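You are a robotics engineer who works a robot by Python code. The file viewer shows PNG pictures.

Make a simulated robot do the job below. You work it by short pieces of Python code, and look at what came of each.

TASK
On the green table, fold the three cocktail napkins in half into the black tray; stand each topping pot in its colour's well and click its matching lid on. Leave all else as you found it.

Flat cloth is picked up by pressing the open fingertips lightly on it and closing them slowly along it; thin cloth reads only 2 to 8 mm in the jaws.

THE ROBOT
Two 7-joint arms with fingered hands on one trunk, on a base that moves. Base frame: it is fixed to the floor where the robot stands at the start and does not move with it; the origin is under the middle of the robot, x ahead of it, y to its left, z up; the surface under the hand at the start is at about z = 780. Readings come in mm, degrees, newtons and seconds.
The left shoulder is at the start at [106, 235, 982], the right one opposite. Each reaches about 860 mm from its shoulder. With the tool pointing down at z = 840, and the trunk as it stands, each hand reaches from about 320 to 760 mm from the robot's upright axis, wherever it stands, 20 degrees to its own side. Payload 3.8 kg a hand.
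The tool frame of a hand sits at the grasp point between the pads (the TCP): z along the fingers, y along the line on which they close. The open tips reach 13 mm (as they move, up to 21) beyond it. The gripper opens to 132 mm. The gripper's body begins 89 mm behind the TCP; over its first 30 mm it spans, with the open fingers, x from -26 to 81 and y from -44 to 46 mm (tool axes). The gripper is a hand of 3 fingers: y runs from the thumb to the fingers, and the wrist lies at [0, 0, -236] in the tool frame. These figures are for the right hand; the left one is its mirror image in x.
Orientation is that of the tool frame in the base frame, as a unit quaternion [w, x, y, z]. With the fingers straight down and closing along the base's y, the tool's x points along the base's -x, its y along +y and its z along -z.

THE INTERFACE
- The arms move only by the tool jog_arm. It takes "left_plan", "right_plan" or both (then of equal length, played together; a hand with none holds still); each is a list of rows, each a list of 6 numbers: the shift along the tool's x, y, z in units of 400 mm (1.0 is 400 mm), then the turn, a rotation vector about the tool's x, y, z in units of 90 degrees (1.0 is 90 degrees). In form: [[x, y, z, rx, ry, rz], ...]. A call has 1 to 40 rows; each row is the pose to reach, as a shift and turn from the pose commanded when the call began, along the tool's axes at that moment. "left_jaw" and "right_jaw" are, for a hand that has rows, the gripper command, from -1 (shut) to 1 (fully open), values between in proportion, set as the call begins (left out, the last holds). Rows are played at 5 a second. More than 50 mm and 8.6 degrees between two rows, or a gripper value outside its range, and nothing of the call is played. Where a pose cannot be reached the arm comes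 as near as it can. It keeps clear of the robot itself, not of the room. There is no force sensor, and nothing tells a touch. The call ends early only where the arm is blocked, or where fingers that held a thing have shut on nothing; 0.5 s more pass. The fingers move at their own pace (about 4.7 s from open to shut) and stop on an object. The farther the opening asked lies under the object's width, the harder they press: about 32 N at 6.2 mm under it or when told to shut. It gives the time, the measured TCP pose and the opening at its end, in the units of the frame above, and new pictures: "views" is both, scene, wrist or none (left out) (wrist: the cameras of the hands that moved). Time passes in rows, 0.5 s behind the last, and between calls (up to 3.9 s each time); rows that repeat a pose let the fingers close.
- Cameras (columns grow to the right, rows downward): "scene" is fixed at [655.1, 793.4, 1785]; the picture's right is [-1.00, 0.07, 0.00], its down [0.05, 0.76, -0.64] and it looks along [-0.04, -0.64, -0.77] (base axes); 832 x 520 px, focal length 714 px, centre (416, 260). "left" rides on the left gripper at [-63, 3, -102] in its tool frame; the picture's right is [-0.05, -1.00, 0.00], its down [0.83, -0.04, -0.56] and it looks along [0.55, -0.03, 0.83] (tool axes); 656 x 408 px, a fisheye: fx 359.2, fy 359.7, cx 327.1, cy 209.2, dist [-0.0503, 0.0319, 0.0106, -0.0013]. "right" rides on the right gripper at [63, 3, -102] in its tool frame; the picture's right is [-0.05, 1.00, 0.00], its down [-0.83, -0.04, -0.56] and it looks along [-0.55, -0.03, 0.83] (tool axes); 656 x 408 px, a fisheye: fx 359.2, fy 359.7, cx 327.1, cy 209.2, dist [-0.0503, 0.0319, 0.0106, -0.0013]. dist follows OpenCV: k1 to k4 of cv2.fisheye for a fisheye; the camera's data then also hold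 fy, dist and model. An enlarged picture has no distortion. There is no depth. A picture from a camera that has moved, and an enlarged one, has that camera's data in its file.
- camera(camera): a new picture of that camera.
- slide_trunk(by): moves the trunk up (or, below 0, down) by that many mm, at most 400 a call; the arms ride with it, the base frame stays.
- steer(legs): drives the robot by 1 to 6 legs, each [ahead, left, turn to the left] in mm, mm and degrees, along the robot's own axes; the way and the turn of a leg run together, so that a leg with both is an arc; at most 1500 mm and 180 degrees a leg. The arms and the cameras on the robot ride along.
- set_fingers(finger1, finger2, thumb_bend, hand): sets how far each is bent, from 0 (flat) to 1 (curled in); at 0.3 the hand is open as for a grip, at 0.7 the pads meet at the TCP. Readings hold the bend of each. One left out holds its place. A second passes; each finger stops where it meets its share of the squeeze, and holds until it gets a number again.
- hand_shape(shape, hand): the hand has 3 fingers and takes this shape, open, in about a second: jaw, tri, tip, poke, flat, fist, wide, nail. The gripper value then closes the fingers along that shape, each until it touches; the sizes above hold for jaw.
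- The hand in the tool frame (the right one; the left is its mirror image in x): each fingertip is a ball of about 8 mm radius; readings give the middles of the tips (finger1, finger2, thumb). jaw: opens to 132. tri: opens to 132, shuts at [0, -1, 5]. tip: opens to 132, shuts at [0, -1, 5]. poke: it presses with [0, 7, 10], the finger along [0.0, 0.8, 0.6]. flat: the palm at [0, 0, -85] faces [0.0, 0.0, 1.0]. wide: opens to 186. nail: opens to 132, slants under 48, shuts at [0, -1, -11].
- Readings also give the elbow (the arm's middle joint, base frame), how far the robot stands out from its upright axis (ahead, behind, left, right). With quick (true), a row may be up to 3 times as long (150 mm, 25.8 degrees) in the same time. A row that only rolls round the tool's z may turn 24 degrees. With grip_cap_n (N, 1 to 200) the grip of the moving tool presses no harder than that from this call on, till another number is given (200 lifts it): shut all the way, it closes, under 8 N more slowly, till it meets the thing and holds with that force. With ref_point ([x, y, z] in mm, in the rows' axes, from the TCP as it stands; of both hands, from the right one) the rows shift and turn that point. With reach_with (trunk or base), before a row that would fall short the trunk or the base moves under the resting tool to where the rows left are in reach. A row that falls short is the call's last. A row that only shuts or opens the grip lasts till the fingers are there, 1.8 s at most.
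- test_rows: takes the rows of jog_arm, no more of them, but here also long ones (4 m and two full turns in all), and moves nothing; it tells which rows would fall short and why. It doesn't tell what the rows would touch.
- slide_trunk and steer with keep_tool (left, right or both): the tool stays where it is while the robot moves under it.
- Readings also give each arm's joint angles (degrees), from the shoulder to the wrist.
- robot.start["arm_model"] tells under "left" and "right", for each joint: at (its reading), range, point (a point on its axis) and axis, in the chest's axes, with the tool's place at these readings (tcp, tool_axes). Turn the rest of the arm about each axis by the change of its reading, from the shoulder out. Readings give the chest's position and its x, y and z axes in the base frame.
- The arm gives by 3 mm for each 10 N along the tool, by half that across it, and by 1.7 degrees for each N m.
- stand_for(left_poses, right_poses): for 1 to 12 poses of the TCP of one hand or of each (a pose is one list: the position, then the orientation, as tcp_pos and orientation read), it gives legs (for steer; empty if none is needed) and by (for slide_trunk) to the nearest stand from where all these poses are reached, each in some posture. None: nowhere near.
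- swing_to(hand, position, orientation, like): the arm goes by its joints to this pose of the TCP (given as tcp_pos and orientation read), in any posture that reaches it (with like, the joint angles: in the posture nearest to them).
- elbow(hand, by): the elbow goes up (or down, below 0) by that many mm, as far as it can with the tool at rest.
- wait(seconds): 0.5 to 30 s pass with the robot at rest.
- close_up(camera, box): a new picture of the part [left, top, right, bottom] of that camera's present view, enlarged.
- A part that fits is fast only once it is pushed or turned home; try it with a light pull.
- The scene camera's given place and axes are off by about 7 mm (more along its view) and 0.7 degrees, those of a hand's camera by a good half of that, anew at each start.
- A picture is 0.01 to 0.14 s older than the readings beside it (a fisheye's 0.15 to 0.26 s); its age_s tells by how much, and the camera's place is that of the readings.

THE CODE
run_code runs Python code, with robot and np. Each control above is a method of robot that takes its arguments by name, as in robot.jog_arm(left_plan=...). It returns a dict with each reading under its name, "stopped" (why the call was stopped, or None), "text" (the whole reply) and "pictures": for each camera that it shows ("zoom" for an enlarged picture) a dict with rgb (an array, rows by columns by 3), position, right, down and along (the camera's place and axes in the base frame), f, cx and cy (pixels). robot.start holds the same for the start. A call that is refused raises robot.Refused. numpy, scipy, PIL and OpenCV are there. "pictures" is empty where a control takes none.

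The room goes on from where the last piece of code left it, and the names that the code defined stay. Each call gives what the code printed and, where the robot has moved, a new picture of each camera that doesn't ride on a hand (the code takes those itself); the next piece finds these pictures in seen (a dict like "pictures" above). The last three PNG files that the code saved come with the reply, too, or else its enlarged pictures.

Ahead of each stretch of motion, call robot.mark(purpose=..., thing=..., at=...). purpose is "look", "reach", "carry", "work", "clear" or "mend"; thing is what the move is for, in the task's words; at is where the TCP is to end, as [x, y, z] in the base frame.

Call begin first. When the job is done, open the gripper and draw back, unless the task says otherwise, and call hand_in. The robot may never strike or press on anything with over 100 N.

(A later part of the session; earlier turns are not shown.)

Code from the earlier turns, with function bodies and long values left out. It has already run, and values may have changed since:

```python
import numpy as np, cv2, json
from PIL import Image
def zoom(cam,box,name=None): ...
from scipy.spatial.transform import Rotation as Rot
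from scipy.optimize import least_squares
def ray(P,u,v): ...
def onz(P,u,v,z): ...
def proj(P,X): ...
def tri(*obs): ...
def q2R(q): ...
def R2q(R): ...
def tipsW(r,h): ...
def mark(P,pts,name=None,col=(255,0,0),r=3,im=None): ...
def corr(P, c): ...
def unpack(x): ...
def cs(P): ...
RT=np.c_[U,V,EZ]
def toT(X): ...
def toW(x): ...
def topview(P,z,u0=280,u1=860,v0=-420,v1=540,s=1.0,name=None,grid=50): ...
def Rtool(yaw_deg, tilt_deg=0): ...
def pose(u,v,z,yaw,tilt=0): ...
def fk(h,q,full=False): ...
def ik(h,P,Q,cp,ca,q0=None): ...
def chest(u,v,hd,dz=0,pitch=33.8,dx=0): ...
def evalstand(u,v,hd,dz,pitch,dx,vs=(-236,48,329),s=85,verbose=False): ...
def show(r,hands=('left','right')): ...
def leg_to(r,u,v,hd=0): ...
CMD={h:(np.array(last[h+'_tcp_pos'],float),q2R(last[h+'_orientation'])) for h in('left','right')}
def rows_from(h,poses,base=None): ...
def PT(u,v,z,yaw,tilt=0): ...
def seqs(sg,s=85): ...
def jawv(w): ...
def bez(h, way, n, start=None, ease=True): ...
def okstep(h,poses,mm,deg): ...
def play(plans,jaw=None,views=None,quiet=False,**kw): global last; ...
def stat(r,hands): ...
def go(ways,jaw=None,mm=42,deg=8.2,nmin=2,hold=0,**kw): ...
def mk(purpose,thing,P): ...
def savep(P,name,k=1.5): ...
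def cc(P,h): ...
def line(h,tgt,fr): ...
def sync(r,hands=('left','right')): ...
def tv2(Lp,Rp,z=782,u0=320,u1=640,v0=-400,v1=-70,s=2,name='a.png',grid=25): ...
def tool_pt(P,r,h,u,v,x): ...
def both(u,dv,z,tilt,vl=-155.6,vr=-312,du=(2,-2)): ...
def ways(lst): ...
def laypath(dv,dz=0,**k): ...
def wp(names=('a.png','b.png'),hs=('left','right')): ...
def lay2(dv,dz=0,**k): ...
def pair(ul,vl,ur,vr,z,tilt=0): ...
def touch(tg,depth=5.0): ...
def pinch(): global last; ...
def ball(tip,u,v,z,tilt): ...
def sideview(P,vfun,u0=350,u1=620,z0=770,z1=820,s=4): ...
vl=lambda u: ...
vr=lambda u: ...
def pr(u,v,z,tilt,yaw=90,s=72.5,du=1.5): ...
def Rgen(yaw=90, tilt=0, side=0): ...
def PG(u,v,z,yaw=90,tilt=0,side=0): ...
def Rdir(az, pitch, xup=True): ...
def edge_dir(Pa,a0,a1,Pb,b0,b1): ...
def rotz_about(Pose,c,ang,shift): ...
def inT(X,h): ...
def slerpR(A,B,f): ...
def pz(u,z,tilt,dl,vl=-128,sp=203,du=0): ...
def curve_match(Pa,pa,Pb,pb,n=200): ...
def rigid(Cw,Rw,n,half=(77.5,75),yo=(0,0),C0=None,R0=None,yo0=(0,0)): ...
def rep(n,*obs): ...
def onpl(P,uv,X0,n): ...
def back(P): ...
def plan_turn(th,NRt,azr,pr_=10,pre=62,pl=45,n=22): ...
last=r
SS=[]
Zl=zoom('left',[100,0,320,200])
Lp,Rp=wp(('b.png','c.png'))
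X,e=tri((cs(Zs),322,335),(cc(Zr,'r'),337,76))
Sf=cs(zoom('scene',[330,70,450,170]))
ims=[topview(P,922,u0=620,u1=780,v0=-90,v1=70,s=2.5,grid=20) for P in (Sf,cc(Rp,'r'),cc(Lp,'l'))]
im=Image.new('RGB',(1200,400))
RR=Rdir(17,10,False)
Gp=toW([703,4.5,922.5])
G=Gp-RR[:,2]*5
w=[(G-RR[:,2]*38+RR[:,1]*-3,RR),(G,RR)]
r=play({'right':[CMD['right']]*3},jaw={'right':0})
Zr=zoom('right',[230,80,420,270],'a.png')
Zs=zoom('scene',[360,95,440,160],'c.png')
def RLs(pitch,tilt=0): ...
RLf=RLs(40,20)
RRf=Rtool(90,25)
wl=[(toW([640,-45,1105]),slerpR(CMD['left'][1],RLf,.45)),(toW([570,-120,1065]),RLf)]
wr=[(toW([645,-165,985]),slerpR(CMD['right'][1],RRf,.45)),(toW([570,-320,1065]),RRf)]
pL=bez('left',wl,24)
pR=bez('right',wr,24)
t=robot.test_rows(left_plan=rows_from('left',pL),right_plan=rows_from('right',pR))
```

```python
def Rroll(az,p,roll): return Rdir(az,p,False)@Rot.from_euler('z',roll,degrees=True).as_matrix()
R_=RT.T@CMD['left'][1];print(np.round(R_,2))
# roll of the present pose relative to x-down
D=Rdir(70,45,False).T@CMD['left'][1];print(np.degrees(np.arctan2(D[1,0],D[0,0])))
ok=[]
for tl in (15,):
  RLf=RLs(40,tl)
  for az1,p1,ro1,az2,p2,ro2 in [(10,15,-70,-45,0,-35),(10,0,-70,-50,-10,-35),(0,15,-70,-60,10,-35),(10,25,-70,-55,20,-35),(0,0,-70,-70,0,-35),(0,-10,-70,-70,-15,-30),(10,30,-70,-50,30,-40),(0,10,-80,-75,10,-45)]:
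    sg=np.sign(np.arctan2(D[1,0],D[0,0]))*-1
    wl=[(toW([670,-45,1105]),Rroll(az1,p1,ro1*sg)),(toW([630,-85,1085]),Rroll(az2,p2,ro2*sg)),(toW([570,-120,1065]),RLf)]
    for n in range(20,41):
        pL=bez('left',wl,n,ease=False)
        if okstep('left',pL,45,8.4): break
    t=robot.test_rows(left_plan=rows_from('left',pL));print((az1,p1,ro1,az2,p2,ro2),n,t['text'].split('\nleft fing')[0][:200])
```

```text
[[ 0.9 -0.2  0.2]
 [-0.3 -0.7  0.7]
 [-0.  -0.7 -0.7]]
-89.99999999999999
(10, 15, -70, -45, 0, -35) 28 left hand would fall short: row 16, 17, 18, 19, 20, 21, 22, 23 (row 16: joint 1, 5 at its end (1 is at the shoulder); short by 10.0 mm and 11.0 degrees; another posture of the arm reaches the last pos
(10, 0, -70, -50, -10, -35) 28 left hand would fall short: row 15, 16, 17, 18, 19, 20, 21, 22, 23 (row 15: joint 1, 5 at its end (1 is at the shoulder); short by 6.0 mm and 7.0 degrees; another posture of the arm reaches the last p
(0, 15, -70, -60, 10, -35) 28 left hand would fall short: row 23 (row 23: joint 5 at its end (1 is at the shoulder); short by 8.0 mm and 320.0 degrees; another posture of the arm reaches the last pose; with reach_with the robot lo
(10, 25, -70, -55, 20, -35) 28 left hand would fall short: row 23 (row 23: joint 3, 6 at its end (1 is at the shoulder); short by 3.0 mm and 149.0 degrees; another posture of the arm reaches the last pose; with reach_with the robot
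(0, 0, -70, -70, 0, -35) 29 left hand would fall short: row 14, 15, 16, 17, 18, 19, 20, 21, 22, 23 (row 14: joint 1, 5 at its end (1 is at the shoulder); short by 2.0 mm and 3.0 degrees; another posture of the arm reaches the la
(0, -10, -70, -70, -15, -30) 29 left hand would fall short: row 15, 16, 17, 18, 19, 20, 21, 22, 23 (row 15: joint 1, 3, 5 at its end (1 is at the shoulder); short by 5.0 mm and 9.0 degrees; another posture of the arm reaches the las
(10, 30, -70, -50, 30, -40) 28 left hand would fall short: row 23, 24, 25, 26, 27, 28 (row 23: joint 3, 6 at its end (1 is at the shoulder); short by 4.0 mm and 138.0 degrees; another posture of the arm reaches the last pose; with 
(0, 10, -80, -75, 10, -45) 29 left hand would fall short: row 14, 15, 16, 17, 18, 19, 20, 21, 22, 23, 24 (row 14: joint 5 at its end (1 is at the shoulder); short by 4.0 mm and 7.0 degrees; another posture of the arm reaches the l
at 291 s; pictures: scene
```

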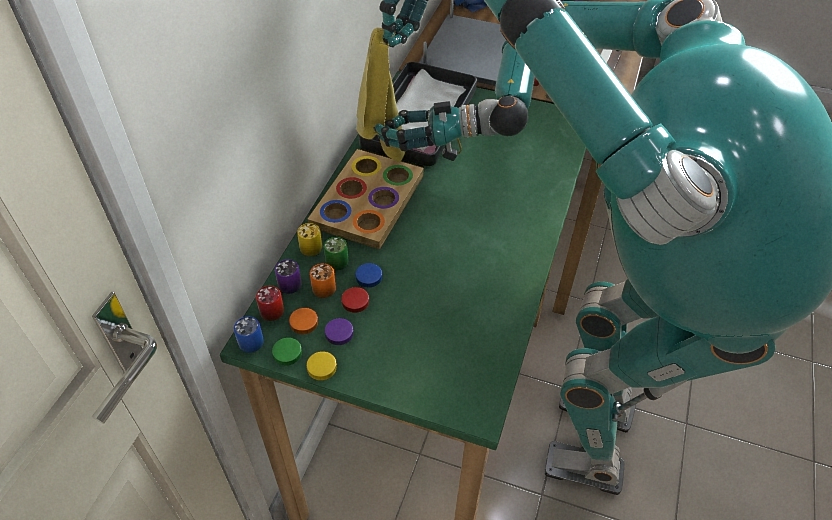

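```python
cp=np.array(last['chest position']);ca=np.array(last['chest axes']).T
def fkW(h,q,full=False):
    o=fk(h,q,full);return (cp+ca@o[0],ca@o[1])+((cp+(ca@o[2].T).T,) if full else ())
q0=np.array(last['left_joint angles']);P,Q,pt=fkW('left',q0,True);print(toT(P),toT(pt))
def azp(R):
    z=(RT.T@R)[:,2];az=np.degrees(np.arctan2(z[1],z[0]));p=np.degrees(np.arcsin(-z[2]));D=Rdir(az,p,False).T@R
    return np.round([az,p,np.degrees(np.arctan2(D[1,0],D[0,0]))])
RLf=RLs(40,15)
rng=np.random.default_rng(0)
for pos in [(570,-120,1065),(766,-128,920),(670,-136,820)]:
    sols=[]
    for k in range(25):
        qi=np.array([120,40,-80,90,0,0,0.])+rng.uniform(-1,1,7)*[30,30,30,30,150,100,150]
        q,e,m=ik('left',toW(pos),RLf,cp,ca,qi)
        if e<2 and not any(np.abs(q-s).max()<25 for s in sols): sols.append(q)
    print(pos);[print('  ',np.round(s),toT(fkW('left',s,True)[2][3])) for s in sols]
```

```text
[ 691.   -24.7 1111.8] [[ 171.   156.1 1075.5]
 [ 196.   213.9 1103.7]
 [ 269.7  168.5 1146.9]
 [ 438.2   39.6 1229.5]
 [ 510.2  -21.8 1260.8]
 [ 634.  -180.8 1279.9]
 [ 647.3 -144.4 1240.7]]
(570, -120, 1065)
   [120.  57. -67. 115.  98. -46.  83.] [ 483.   353.2 1169.3]
   [106.  49. -47. 114. -91.  62. -96.] [ 501.   335.  1095.4]
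   [ 130.   60.  -79.  115.  -76.   37. -100.] [ 468.9  353.7 1210.4]
   [144.  60. -98. 115. 117. -25.  72.] [ 445.2  342.5 1265.6]
   [ 91.  28. -22. 114.  74. -89.  79.] [504.4 256.6 987. ]
(766, -128, 920)
   [  96.   30.  -47.   65.  -87.   59. -144.] [ 511.4  252.8 1010.1]
   [ 137.   30. -133.   65.   28.   33.  160.] [ 504.8  200.6 1202.6]
   [ 138.   29. -136.   65. -147.  -34.  -23.] [ 502.9  193.5 1206.9]
   [ 94.  28. -42.  65.  88. -62.  36.] [509.  246.5 998.7]
   [109.  38. -76.  66. 120. -43.  30.] [ 519.2  267.9 1081.9]
(670, -136, 820)
   [ 129.   35. -126.   90. -126.  -11.  -57.] [ 514.5  234.  1167.4]
   [  96.   42.  -76.   90.  -89.   30. -125.] [ 501.9  309.8 1019.3]
   [ 81.  34. -52.  89.  77. -49.  52.] [474.7 298.4 936.2]
   [ 128.   36. -124.   90.   45.   10.  130.] [ 515.4  240.7 1161.3]
   [105.  43. -89.  90. 101. -21.  52.] [ 510.6  302.2 1060.9]
at 291 s; pictures: none, as the robot has not moved
```

```python
qB=np.array([120,57,-67,115,98,-46,83.])
def jpath(q0,qB,Pw,n,c5=30,f6=0.7):
    pp=bez('left',[(toW(p),CMD['left'][1]) for p in Pw],n,ease=False);out=[];qs=[]
    for i in range(n):
        f=(i+1)/n
        q=q0+(qB-q0)*f
        q[4]=np.interp(f,[0,f6,1],[q0[4],c5,qB[4]]);q[5]=np.interp(f,[0,f6,1],[q0[5],0,qB[5]])
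        q[6]=(q0[4]+q0[6])+((qB[4]+qB[6])-(q0[4]+q0[6]))*f-q[4]
        s=least_squares(lambda x:np.r_[fkW('left',np.r_[x,q[4:]])[0]-pp[i][0],0.15*(x-q[:4])],q[:4])
        q[:4]=s.x;qs.append(q);out.append((pp[i][0],fkW('left',q)[1]))
    return out,np.array(qs)
for c5,f6 in [(30,.7),(10,.7),(50,.7),(0,.6),(70,.75)]:
    pj,qs=jpath(q0,qB,[(660,-60,1098),(570,-120,1065)],12,c5,f6)
    way=pj[:-1]+[(toW([570,-120,1065]),RLf)]
    for n in range(18,41):
        pL=bez('left',way,n,ease=False)
        if okstep('left',pL,45,8.4): break
    t=robot.test_rows(left_plan=rows_from('left',pL));print(c5,f6,n,t['text'].split('\nleft fing')[0][:160])
    print([azp(w[1]).tolist() for w in way[::2]])
```

```text
30 0.7 26 every row is in reach
[[56.0, 58.0, -89.0], [-77.0, 72.0, 137.0], [-94.0, 32.0, 100.0], [-84.0, 12.0, 73.0], [-73.0, 13.0, 49.0], [-71.0, 29.0, 32.0]]
10 0.7 26 every row is in reach
[[55.0, 55.0, -91.0], [-54.0, 74.0, 158.0], [-89.0, 39.0, 102.0], [-84.0, 16.0, 74.0], [-72.0, 11.0, 49.0], [-69.0, 28.0, 32.0]]
50 0.7 27 every row is in reach
[[57.0, 61.0, -87.0], [-91.0, 67.0, 125.0], [-97.0, 25.0, 98.0], [-84.0, 8.0, 72.0], [-73.0, 14.0, 50.0], [-72.0, 30.0, 31.0]]
0 0.6 27 every row is in reach
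[[52.0, 55.0, -91.0], [-59.0, 69.0, 154.0], [-84.0, 32.0, 105.0], [-75.0, 13.0, 76.0], [-67.0, 15.0, 53.0], [-69.0, 30.0, 34.0]]
70 0.75 28 every row is in reach
[[59.0, 63.0, -85.0], [-99.0, 65.0, 118.0], [-100.0, 22.0, 97.0], [-87.0, 3.0, 70.0], [-76.0, 10.0, 47.0], [-75.0, 29.0, 30.0]]
at 291 s; pictures: scene
```

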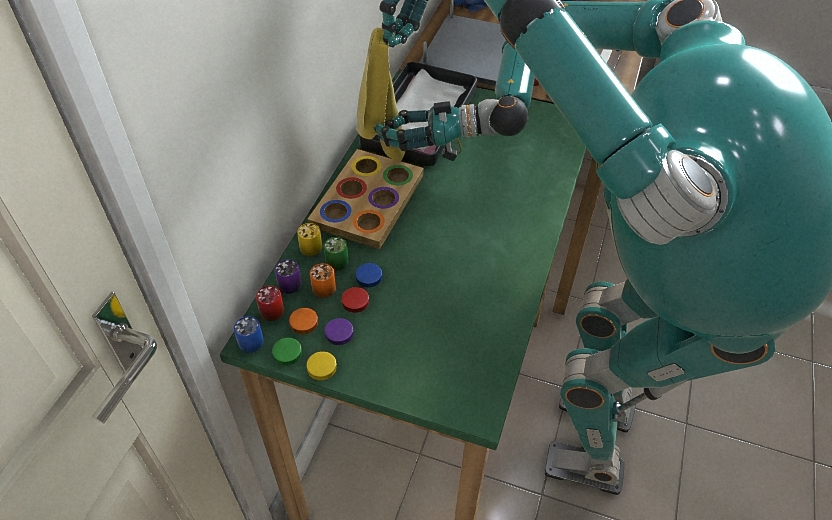

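```python
Lend=(560,-127,1052)
pj,qs=jpath(q0,qB,[(660,-55,1100),Lend],12,10,.7)
way=pj[:-1]+[(toW(Lend),RLf)]
RRf=Rtool(90,20)
wr=[(toW([660,-150,965]),slerpR(CMD['right'][1],RRf,.35)),(toW([560,-329,1052]),RRf)]
for n in range(26,41):
    pL=bez('left',way,n,ease=False)
    if okstep('left',pL,45,8.4): break
pR=bez('right',wr,n)
print(n,[round(float(np.linalg.norm(a[0]-b[0]))) for a,b in zip(pL,pR)],okstep('right',pR,45,8.4))
t=robot.test_rows(left_plan=rows_from('left',pL),right_plan=rows_from('right',pR));print(t['text'].split('\nleft fing')[0][:700])
if t['text'].startswith('every') and max(np.linalg.norm(a[0]-b[0]) for a,b in zip(pL,pR))<208:
    mk('carry','yellow napkin',wr[-1][0])
    r=play({'left':pL+[pL[-1]]*2,'right':pR+[pR[-1]]*2});print(toT(r['left_elbow']),toT(r['right_elbow']))
    if r['stopped']: sync(r)
    Lp,Rp=wp()
```

```text
26 [187, 183, 179, 174, 170, 165, 161, 158, 156, 154, 154, 155, 156, 159, 163, 167, 172, 177, 182, 186, 191, 194, 196, 199, 201, 202] True
every row is in reach
t296.7 left T [ 557.9 -126.9 1052.6] err [-2.1  0.1  0.6] ang [-0.2  0.5  0.1] w 0.0 tips [[-12.2, 1.7, 4.1], [11.9, 3.0, 3.8], [0.2, 2.0, -0.8]] q [169.2, 48.8, -131.2, 116.9, 30.7, 11.2, 168.9]
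t296.7 right T [ 559.8 -328.5 1052.3] err [-0.2  0.5  0.3] ang [0.  0.3 0.1] w 0.0 tips [[12.4, -4.5, 3.4], [-12.3, 2.6, 4.9], [-0.3, -0.8, 1.9]] q [127.7, 103.1, -72.5, 124.6, 103.6, -89.8, -128.2]
[ 391.2  274.7 1356.1] [ 288.1 -544.9 1200. ]
at 297 s; pictures: scene, a.png, b.png
```

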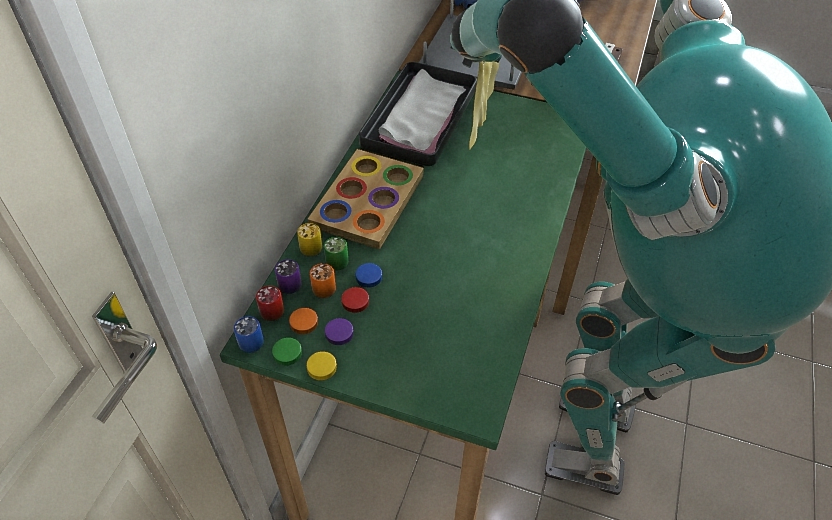

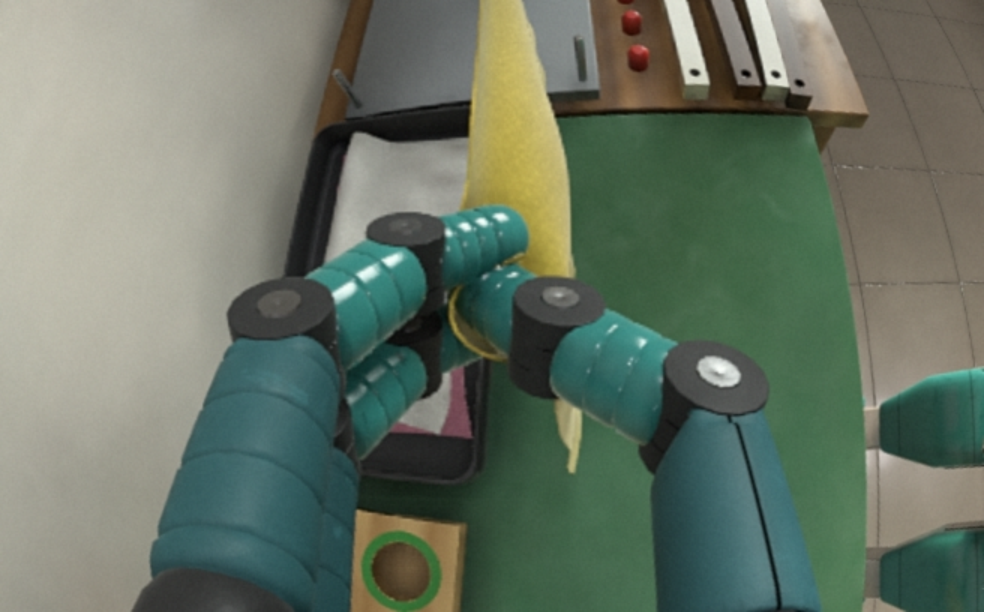

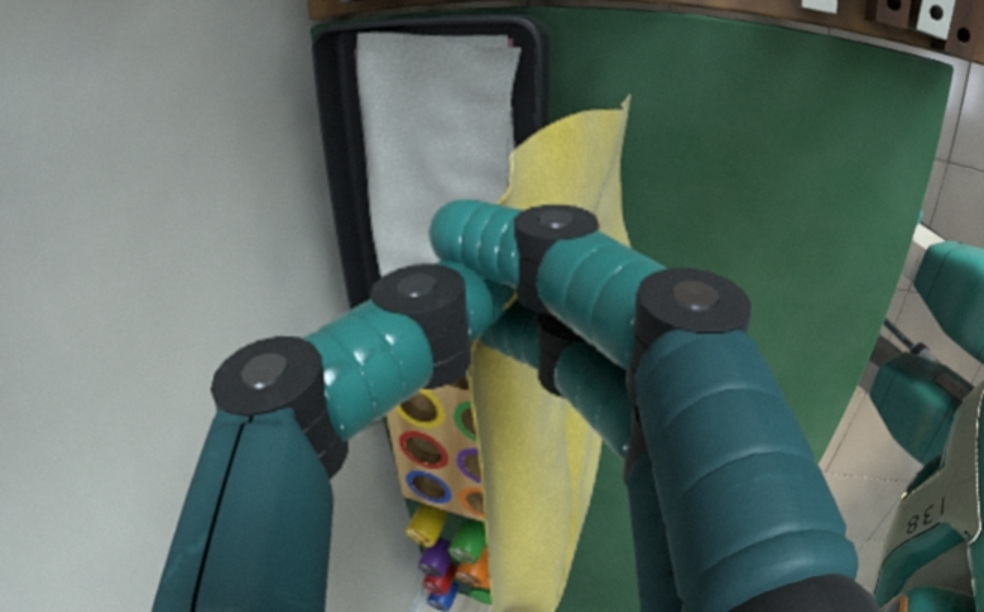

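```python
Zs=zoom('scene',[420,50,540,160],'c.png')
lp=cc(Lp,'l');rp=cc(Rp,'r')
tv2(Lp,Rp,z=815,u0=520,u1=820,v0=-410,v1=-50,s=1.7,name='a.png',grid=20)
tv2(Lp,Rp,z=795,u0=520,u1=820,v0=-410,v1=-50,s=1.7,name='b.png',grid=20)
for z in (800,815,830): print(z,toT(onz(lp,572/1.5,472/1.5,z)),toT(onz(rp,629/1.5,96/1.5,z)))
```

```text
800 [552.3 -86.5 800. ] [ 557.4 -326.4  800. ]
815 [551.4 -86.5 815. ] [ 555.9 -329.1  815. ]
830 [550.5 -86.6 830. ] [ 554.4 -331.8  830. ]
at 299 s; pictures: c.png, a.png, b.png
```

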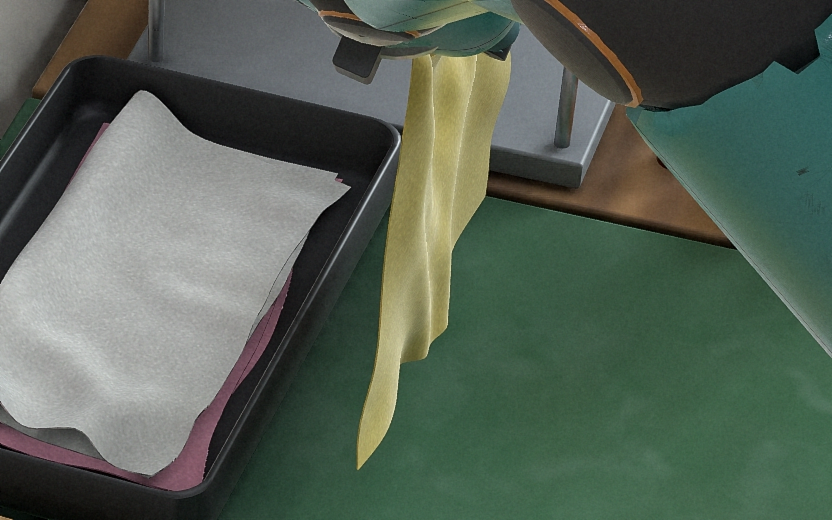

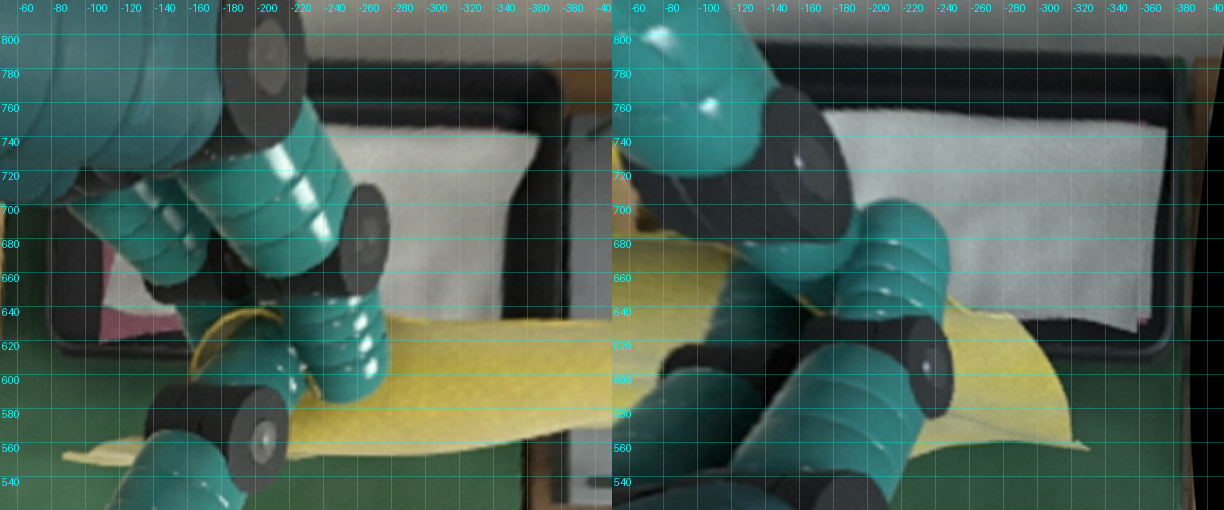

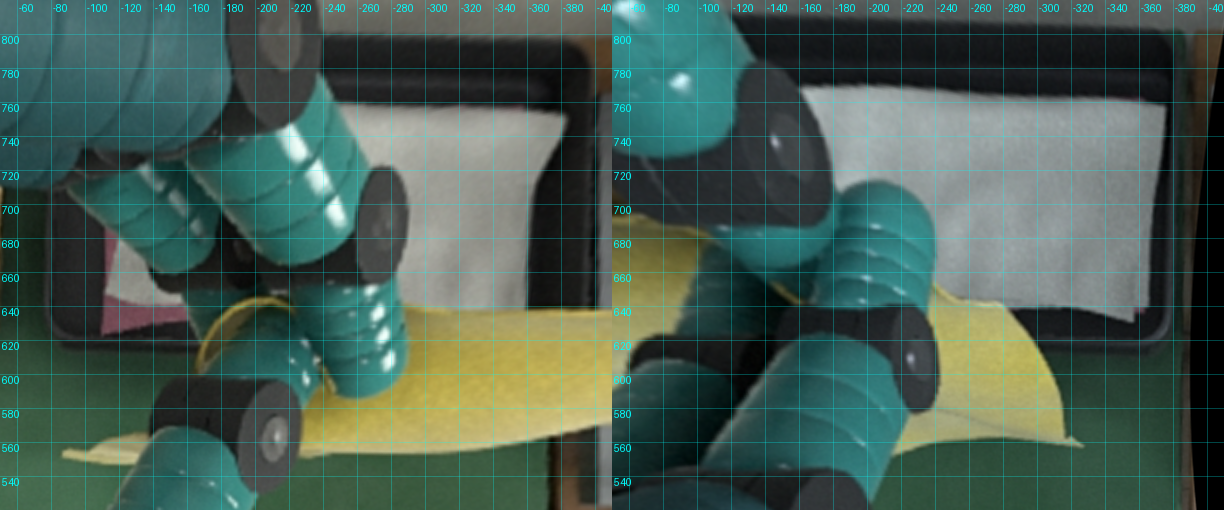

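```python
Zs=zoom('scene',[420,50,540,160],'c.png');Zl=zoom('left',[330,240,430,340],'a.png');Zr=zoom('right',[320,40,440,200],'b.png')
X,e=tri((cs(Zs),358,470),(lp,572/1.5,472/1.5));print(toT(X),e)
for z in (780,790,800,815,830): print(z,proj(cs(Zs),onz(rp,629/1.5,96/1.5,z)),np.linalg.norm(onz(rp,629/1.5,96/1.5,z)-last['right_tcp_pos']))
```

```text
[549.9 -86.6 847.2] [0.5, 0.5]
780 [[470.1 269.6]] 272.35989207568065
790 [[474.9 250.9]] 262.3331371820797
800 [[479.8 232.1]] 252.32082546823324
815 [[487.1 203.5]] 237.33343676852098
830 [[494.6 174.6]] 222.39004375575584
at 299 s; pictures: c.png, a.png, b.png
```

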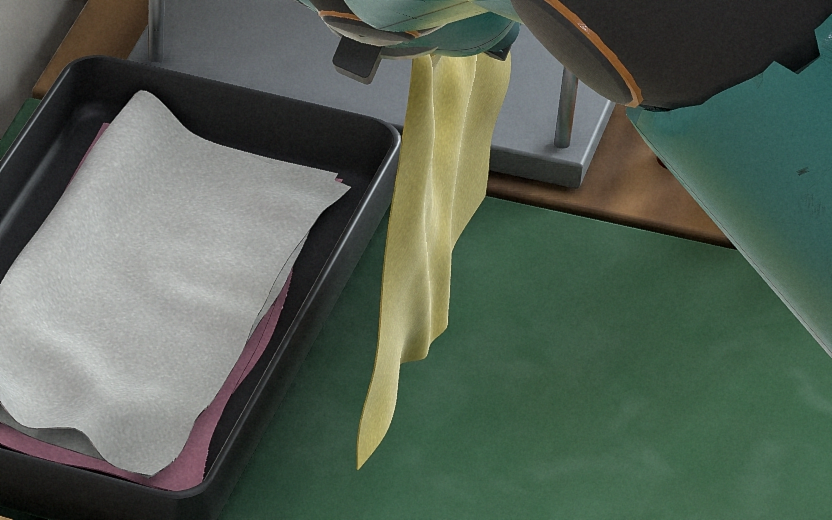

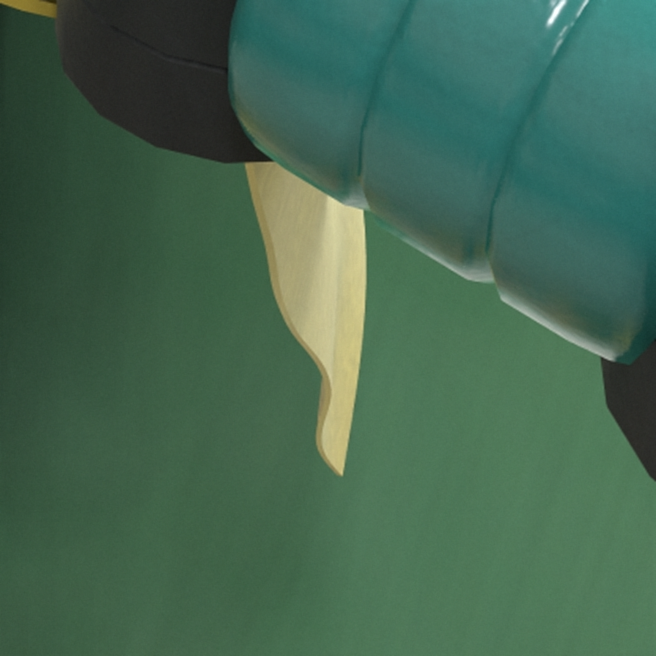

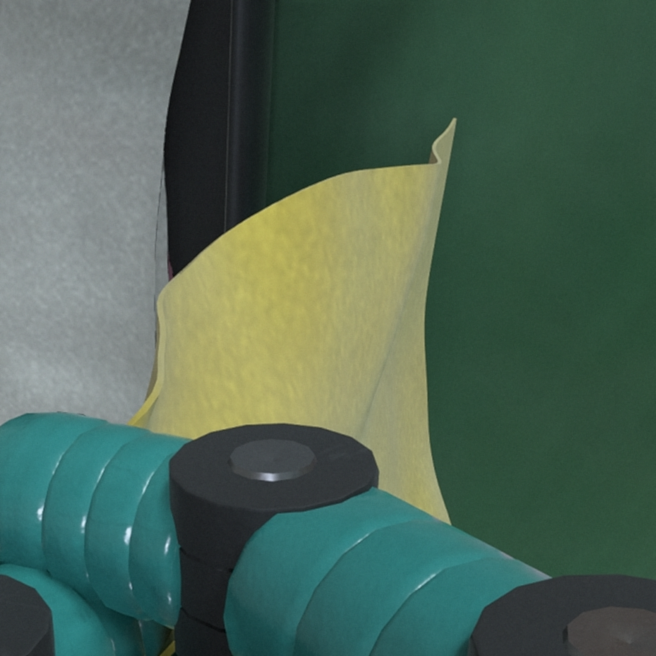

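```python
def py(u,z,tr,tl,dl,vl=-122,sp=203,du=0,pl=40):
    return {'left':(toW([u+du,vl,z-dl]),RLs(pl,tl)),'right':PT(u,vl-np.sqrt(sp**2-dl**2-du**2),z,90,tr)}
W2=[py(560,1022,20,15,24),py(605,985,17,15,25),py(690,955,15,15,25),py(768,942,19,15,27)]
W3=[py(768,912,18,15,22,du=3),py(748,882,18,12,14,du=10),py(708,846,16,8,6,du=18),py(665,819,15,4,0,du=22)]
pl={h:bez(h,w,18) for h,w in ways(W2).items()}
pl2={h:bez(h,w,12,start=pl[h][-1]) for h,w in ways(W3).items()}
t=robot.test_rows(left_plan=rows_from('left',pl['left']+pl2['left']),right_plan=rows_from('right',pl['right']+pl2['right']));print(t['text'].split('\nleft fing')[0][:700])
```

```text
every row is in reach
at 299 s; pictures: scene
```

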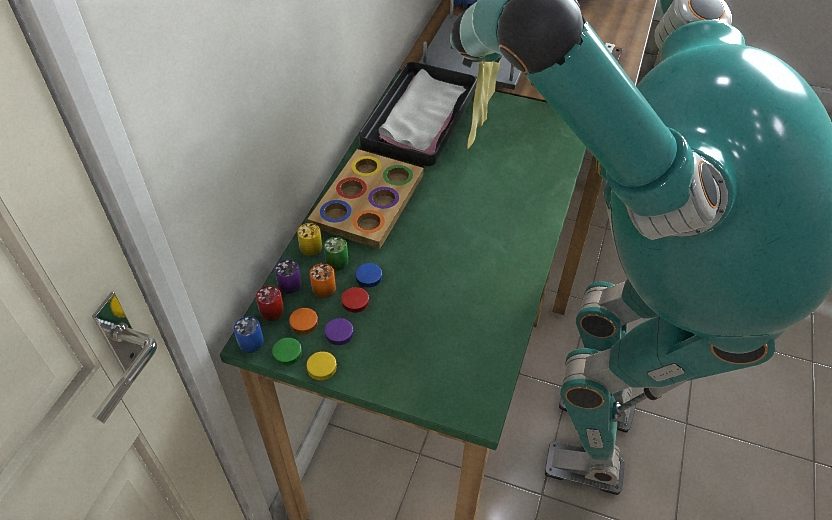

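```python
mk('carry','yellow napkin',W2[-1]['right'][0])
r=play({h:p+[p[-1]] for h,p in pl.items()});print(toT(r['left_elbow']),toT(r['right_elbow']))
if r['stopped']: sync(r)
Lp,Rp=wp();tv2(Lp,Rp,z=800,u0=590,u1=820,v0=-400,v1=-60,s=1.8,name='c.png',grid=20)
```

```text
t303.2 left T [ 764.9 -123.6  914.9] err [-3.1 -1.6 -0.1] ang [-0.4  0.2 -0.1] w 0.0 tips [[-12.2, 1.7, 4.1], [11.9, 3.0, 3.8], [0.2, 2.0, -0.8]] q [137.2, 30.3, -135.1, 65.9, 32.2, 34.1, 156.7]
t303.2 right T [ 766.9 -321.9  941.4] err [-1.1  1.3 -0.6] ang [0.1 0.3 0.1] w 0.0 tips [[12.4, -4.5, 3.4], [-12.3, 2.6, 4.9], [-0.3, -0.8, 1.9]] q [116.2, 74.4, -83.2, 83.7, 92.0, -74.0, -143.8]
[ 505.   199.7 1202.9] [ 430.4 -468.  1162. ]
at 304 s; pictures: scene, a.png, b.png, c.png
```

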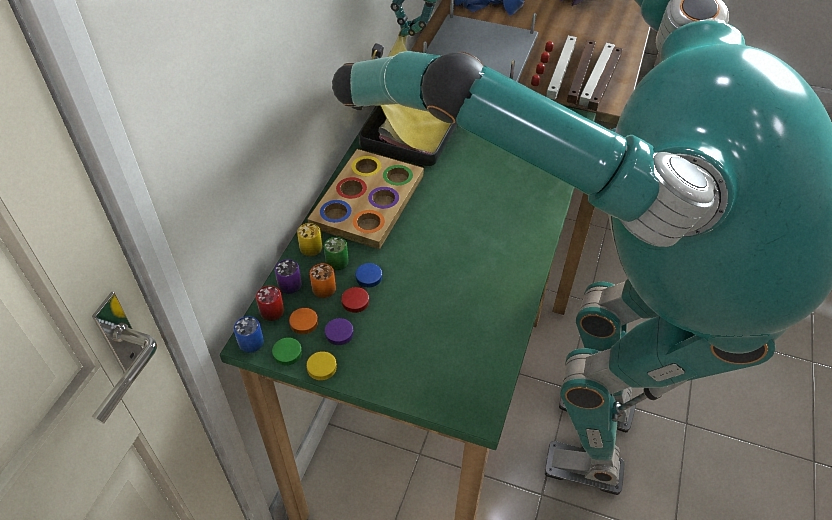

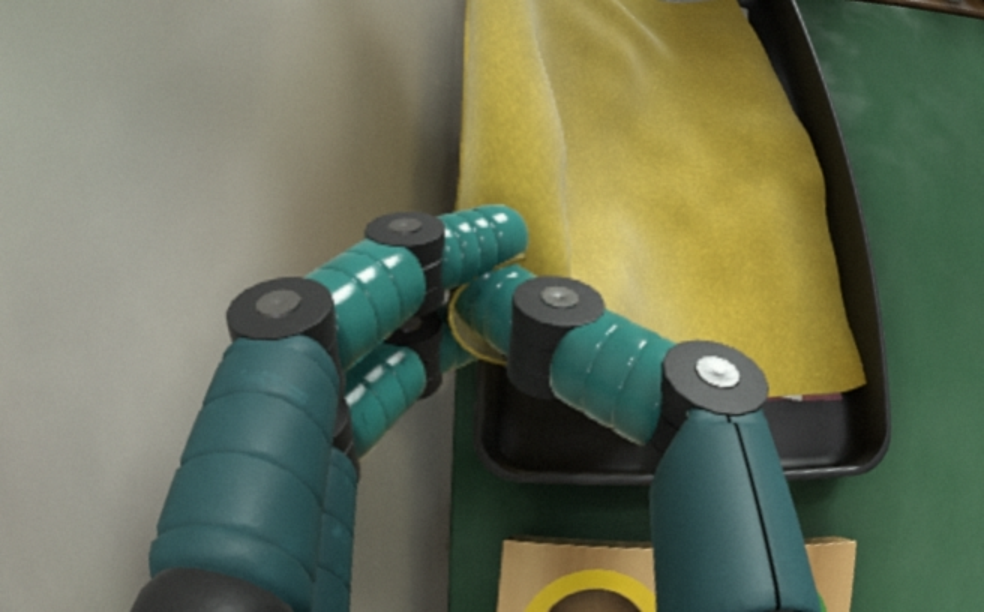

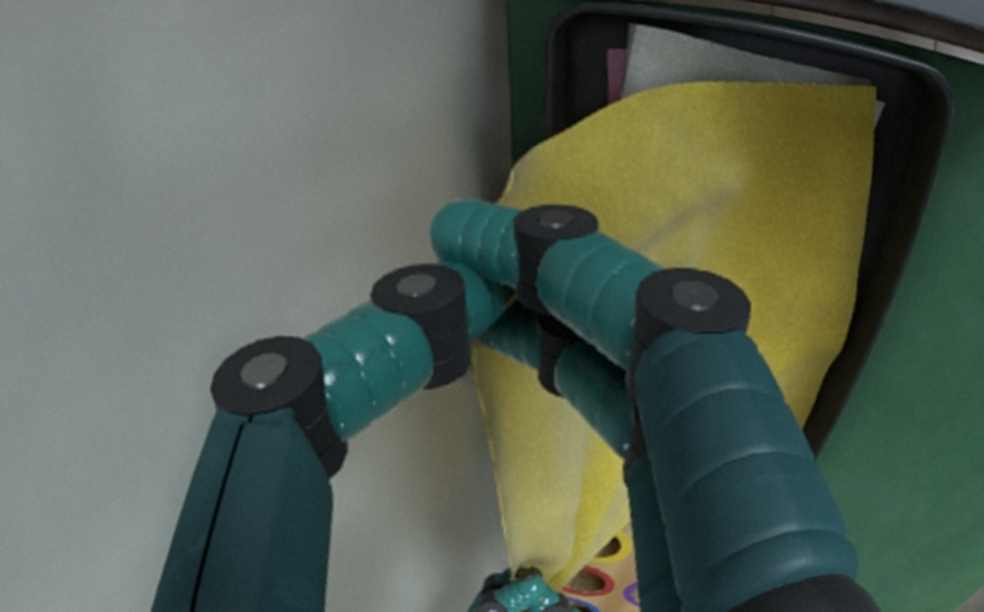

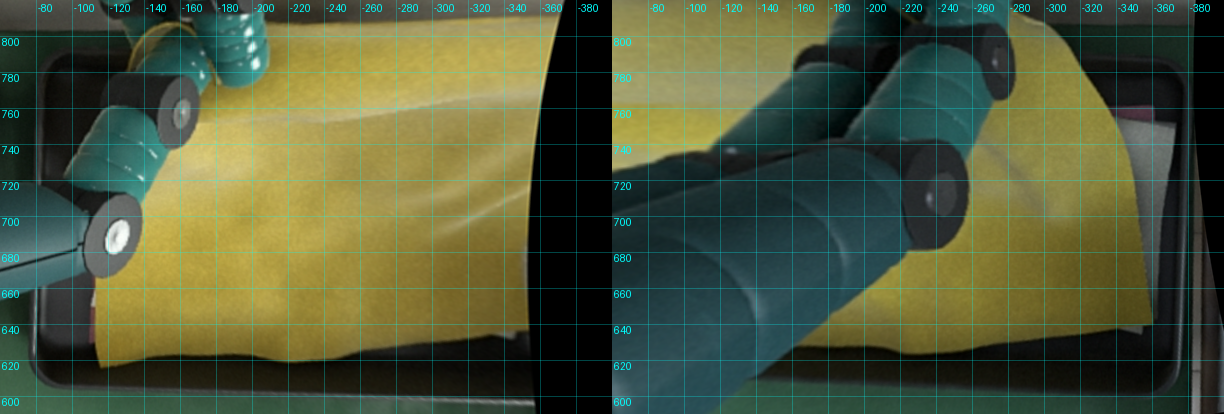

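```python
mk('work','yellow napkin',toW([768,-335,940]))
r=go(ways([py(769,940,19,15,9,vl=-127,sp=205,du=1)]),mm=6,deg=4,hold=1)
Lp,Rp=wp();tv2(Lp,Rp,z=800,u0=590,u1=820,v0=-400,v1=-60,s=1.8,name='c.png',grid=20)
```

```text
t304.8 left T [ 766.9 -128.5  931. ] err [-3.1 -1.5  0. ] ang [-0.4  0.2 -0.1] w 0.0 tips [[-12.2, 1.7, 4.1], [11.9, 3.0, 3.8], [0.2, 2.0, -0.8]] q [139.4, 29.8, -135.9, 65.1, 32.0, 35.4, 159.0]
t304.8 right T [ 768.6 -330.4  939.4] err [-0.4  1.4 -0.6] ang [0.1 0.3 0.1] w 0.0 tips [[12.4, -4.5, 3.4], [-12.3, 2.6, 4.9], [-0.3, -0.8, 1.9]] q [118.1, 75.1, -86.0, 83.0, 93.5, -72.7, -145.2]
at 305 s; pictures: scene, a.png, b.png, c.png
```

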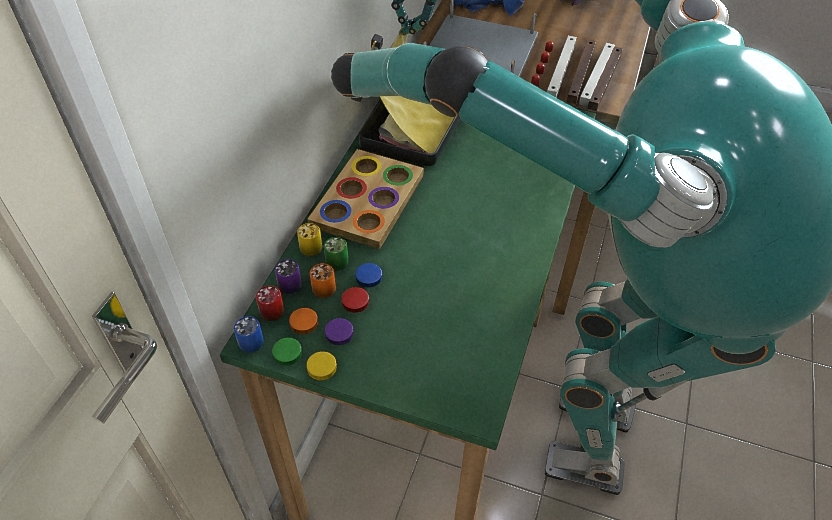

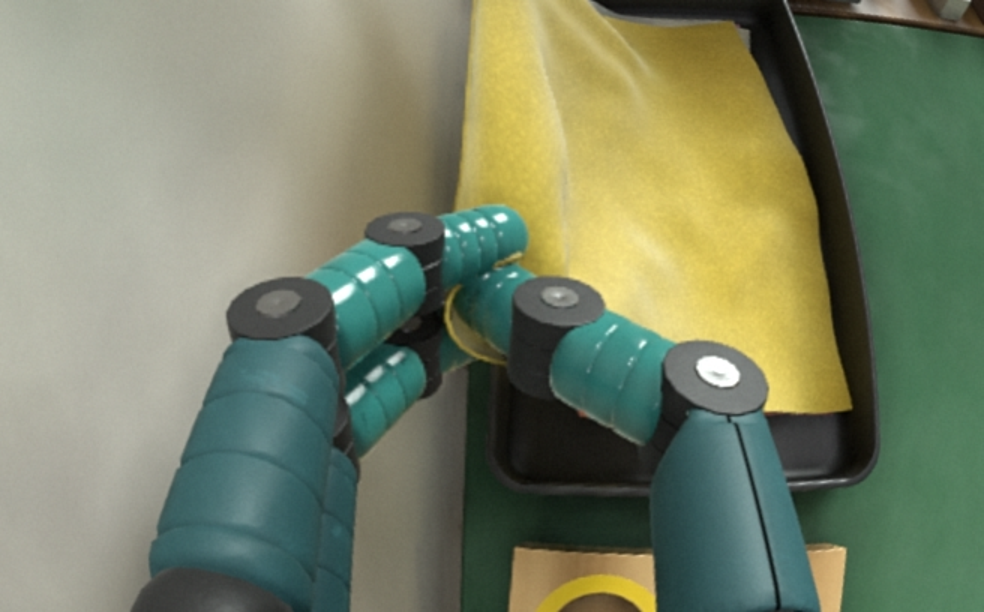

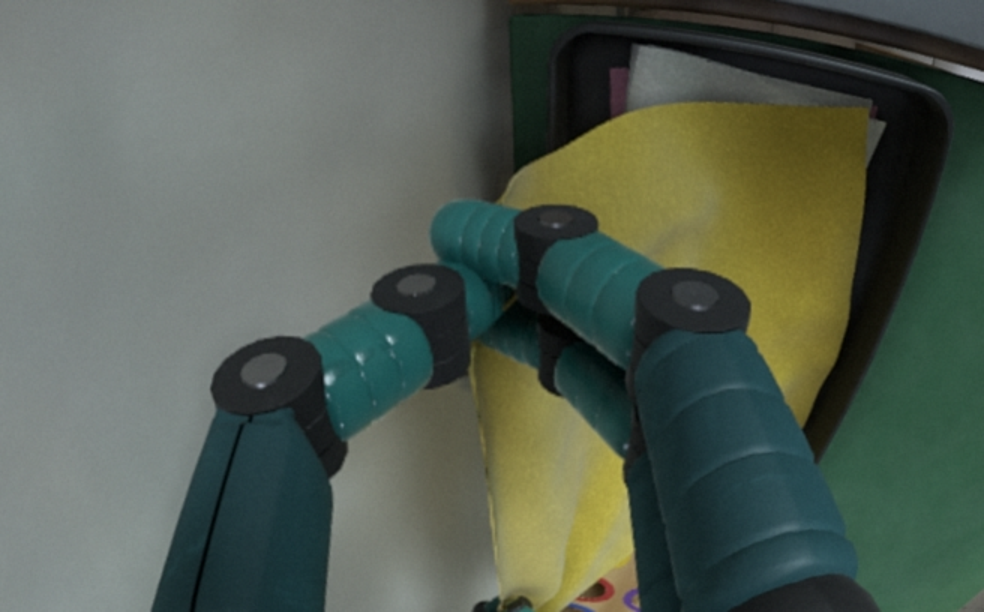

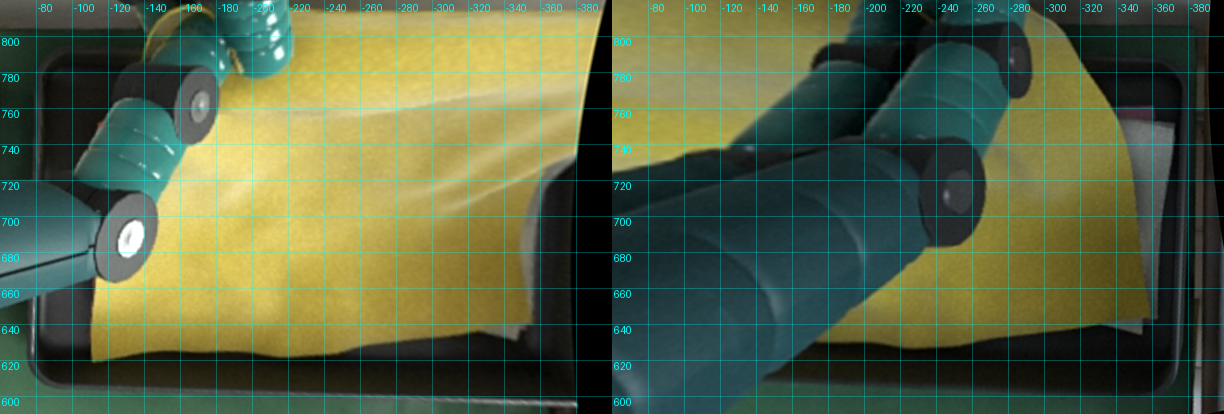

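```python
W3=[py(768,912,18,15,18,vl=-129,sp=205,du=-4),py(748,882,18,12,14,vl=-130,sp=205,du=-4),py(712,849,16,8,7,vl=-130,sp=206,du=-1),py(674,824,15,4,-2,vl=-130,sp=207,du=2)]
pl={h:bez(h,w,15) for h,w in ways(W3).items()}
t=robot.test_rows(left_plan=rows_from('left',pl['left']),right_plan=rows_from('right',pl['right']));print(t['text'].split('\nleft fing')[0][:700])
if t['text'].startswith('every'):
    mk('work','yellow napkin',W3[-1]['right'][0])
    r=play({h:p+[p[-1]] for h,p in pl.items()});print(toT(r['left_elbow']),toT(r['right_elbow']))
    if r['stopped']: sync(r)
    Lp,Rp=wp();tv2(Lp,Rp,z=800,u0=590,u1=820,v0=-400,v1=-60,s=1.8,name='c.png',grid=20)
```

```text
every row is in reach
t308.2 left T [ 673.5 -132.   826.1] err [-2.5 -2.   0.1] ang [-0.3 -0.2  0.1] w 0.0 tips [[-12.2, 1.7, 4.1], [11.1, 2.4, 4.7], [0.2, 2.0, -0.8]] q [131.3, 32.8, -130.1, 82.3, 35.1, 23.6, 152.5]
t308.2 right T [ 673.3 -335.3  823.8] err [-0.7  1.7 -0.2] ang [-0.  -0.1  0.4] w 0.0 tips [[12.4, -4.5, 3.4], [-12.3, 2.6, 4.9], [-0.3, -0.8, 1.9]] q [106.4, 84.2, -89.8, 105.7, 84.3, -62.1, -131.8]
[ 513.9  219.8 1173.2] [ 387.2 -512.2 1138. ]
at 308 s; pictures: scene, a.png, b.png, c.png
```

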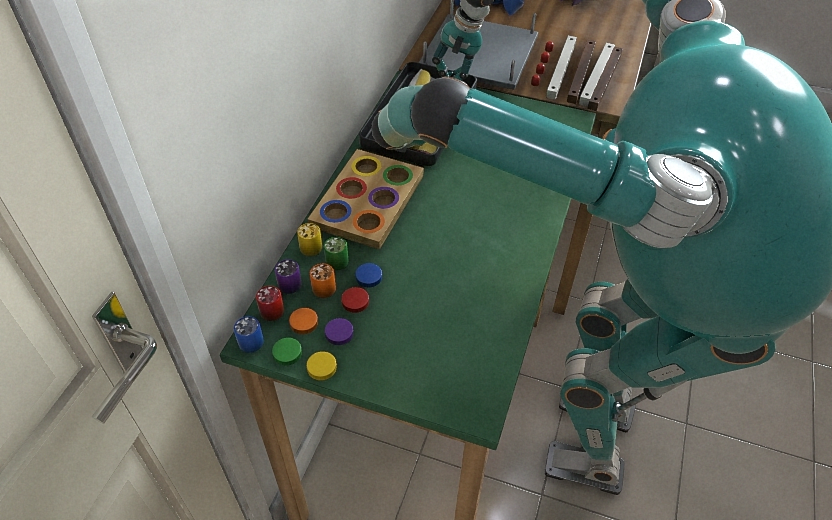

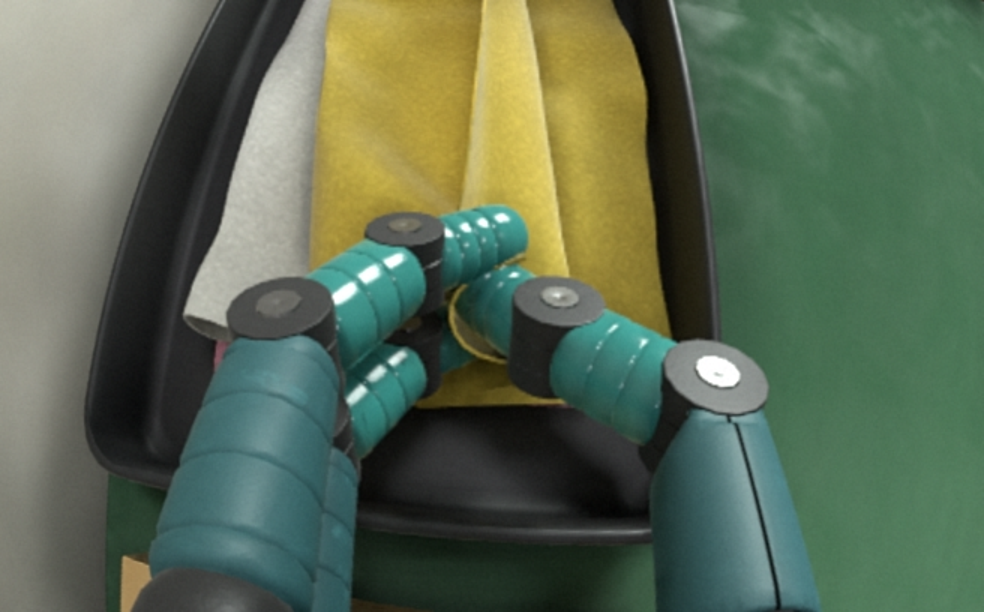

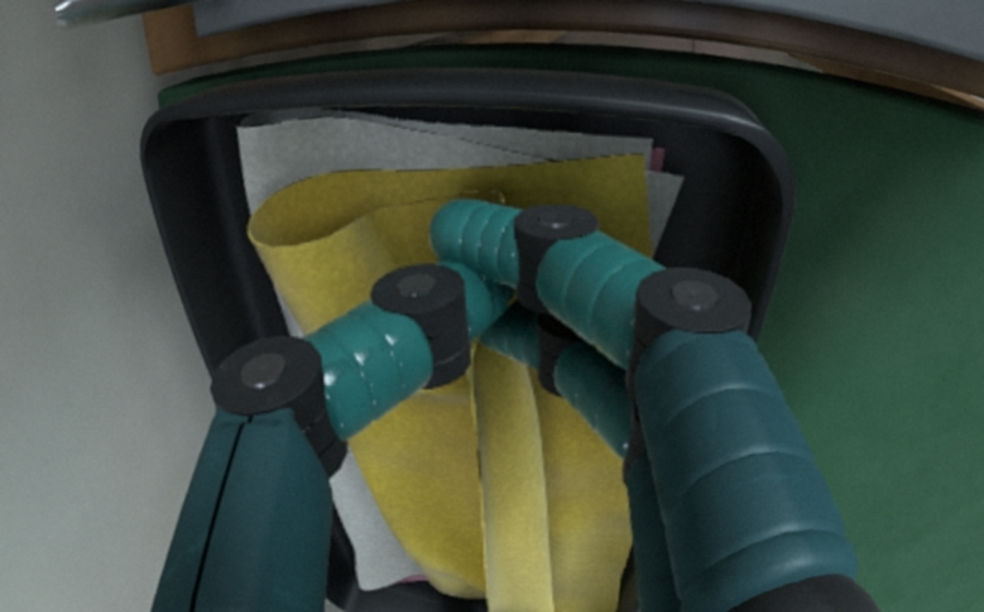

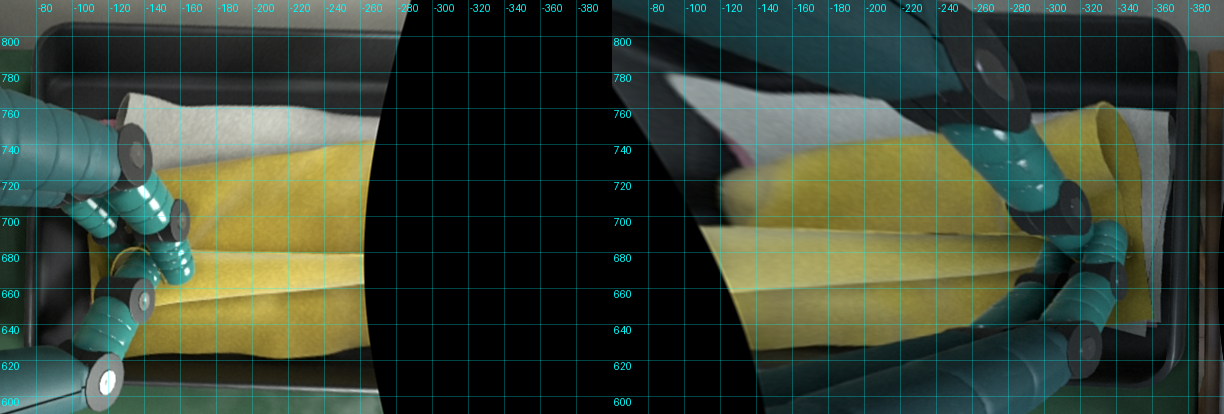

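```python
def pq(l,r_,tl,tr,pl_=40,vl=-130,sp=206):
    dv=np.sqrt(sp**2-(l[0]-r_[0])**2-(l[1]-r_[1])**2)
    return {'left':(toW([l[0],vl,l[1]]),RLs(pl_,tl)),'right':PT(r_[0],vl-dv,r_[1],90,tr)}
W4=[pq((700,865),(702,858),24,20),pq((745,898),(748,897),48,25),pq((777,900),(774,910),60,28)]
W5=[pq((725,887),(732,886),60,29),pq((692,873),(697,857),59,30),pq((664,858),(668,833),58,30)]
pl={h:bez(h,w,12) for h,w in ways(W4).items()}
pl2={h:bez(h,w,12,start=pl[h][-1]) for h,w in ways(W5).items()}
t=robot.test_rows(left_plan=rows_from('left',pl['left']+pl2['left']),right_plan=rows_from('right',pl['right']+pl2['right']));print(okstep('left',pl['left'],45,8.5),t['text'].split('\nleft fing')[0][:700])
if t['text'].startswith('every') and okstep('left',pl['left'],45,8.5):
    mk('mend','yellow napkin',W4[-1]['right'][0])
    r=play({h:p+[p[-1]] for h,p in pl.items()});print(toT(r['left_elbow']),toT(r['right_elbow']))
    if r['stopped']: sync(r)
    Lp,Rp=wp();tv2(Lp,Rp,z=800,u0=590,u1=820,v0=-400,v1=-60,s=1.8,name='c.png',grid=20)
```

```text
True every row is in reach
t311.4 left T [ 773.8 -132.1  899.4] err [-3.2 -2.1 -0.6] ang [-0.   0.7 -0.3] w 0.0 tips [[-11.6, 0.8, 3.2], [11.1, 2.4, 4.7], [0.2, 2.0, -0.8]] q [107.8, 43.2, -91.2, 87.8, 2.3, -12.9, 116.2]
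t311.4 right T [ 773.3 -334.5  909.5] err [-0.7  1.2 -0.5] ang [-0.1  0.2  0.2] w 0.0 tips [[12.4, -4.5, 3.4], [-12.3, 2.6, 4.9], [-0.3, -0.8, 1.9]] q [112.6, 79.3, -86.2, 92.7, 82.7, -60.9, -136.9]
[ 512.7  300.7 1073.6] [ 410.5 -490.5 1152.1]
at 311 s; pictures: scene, a.png, b.png, c.png
```

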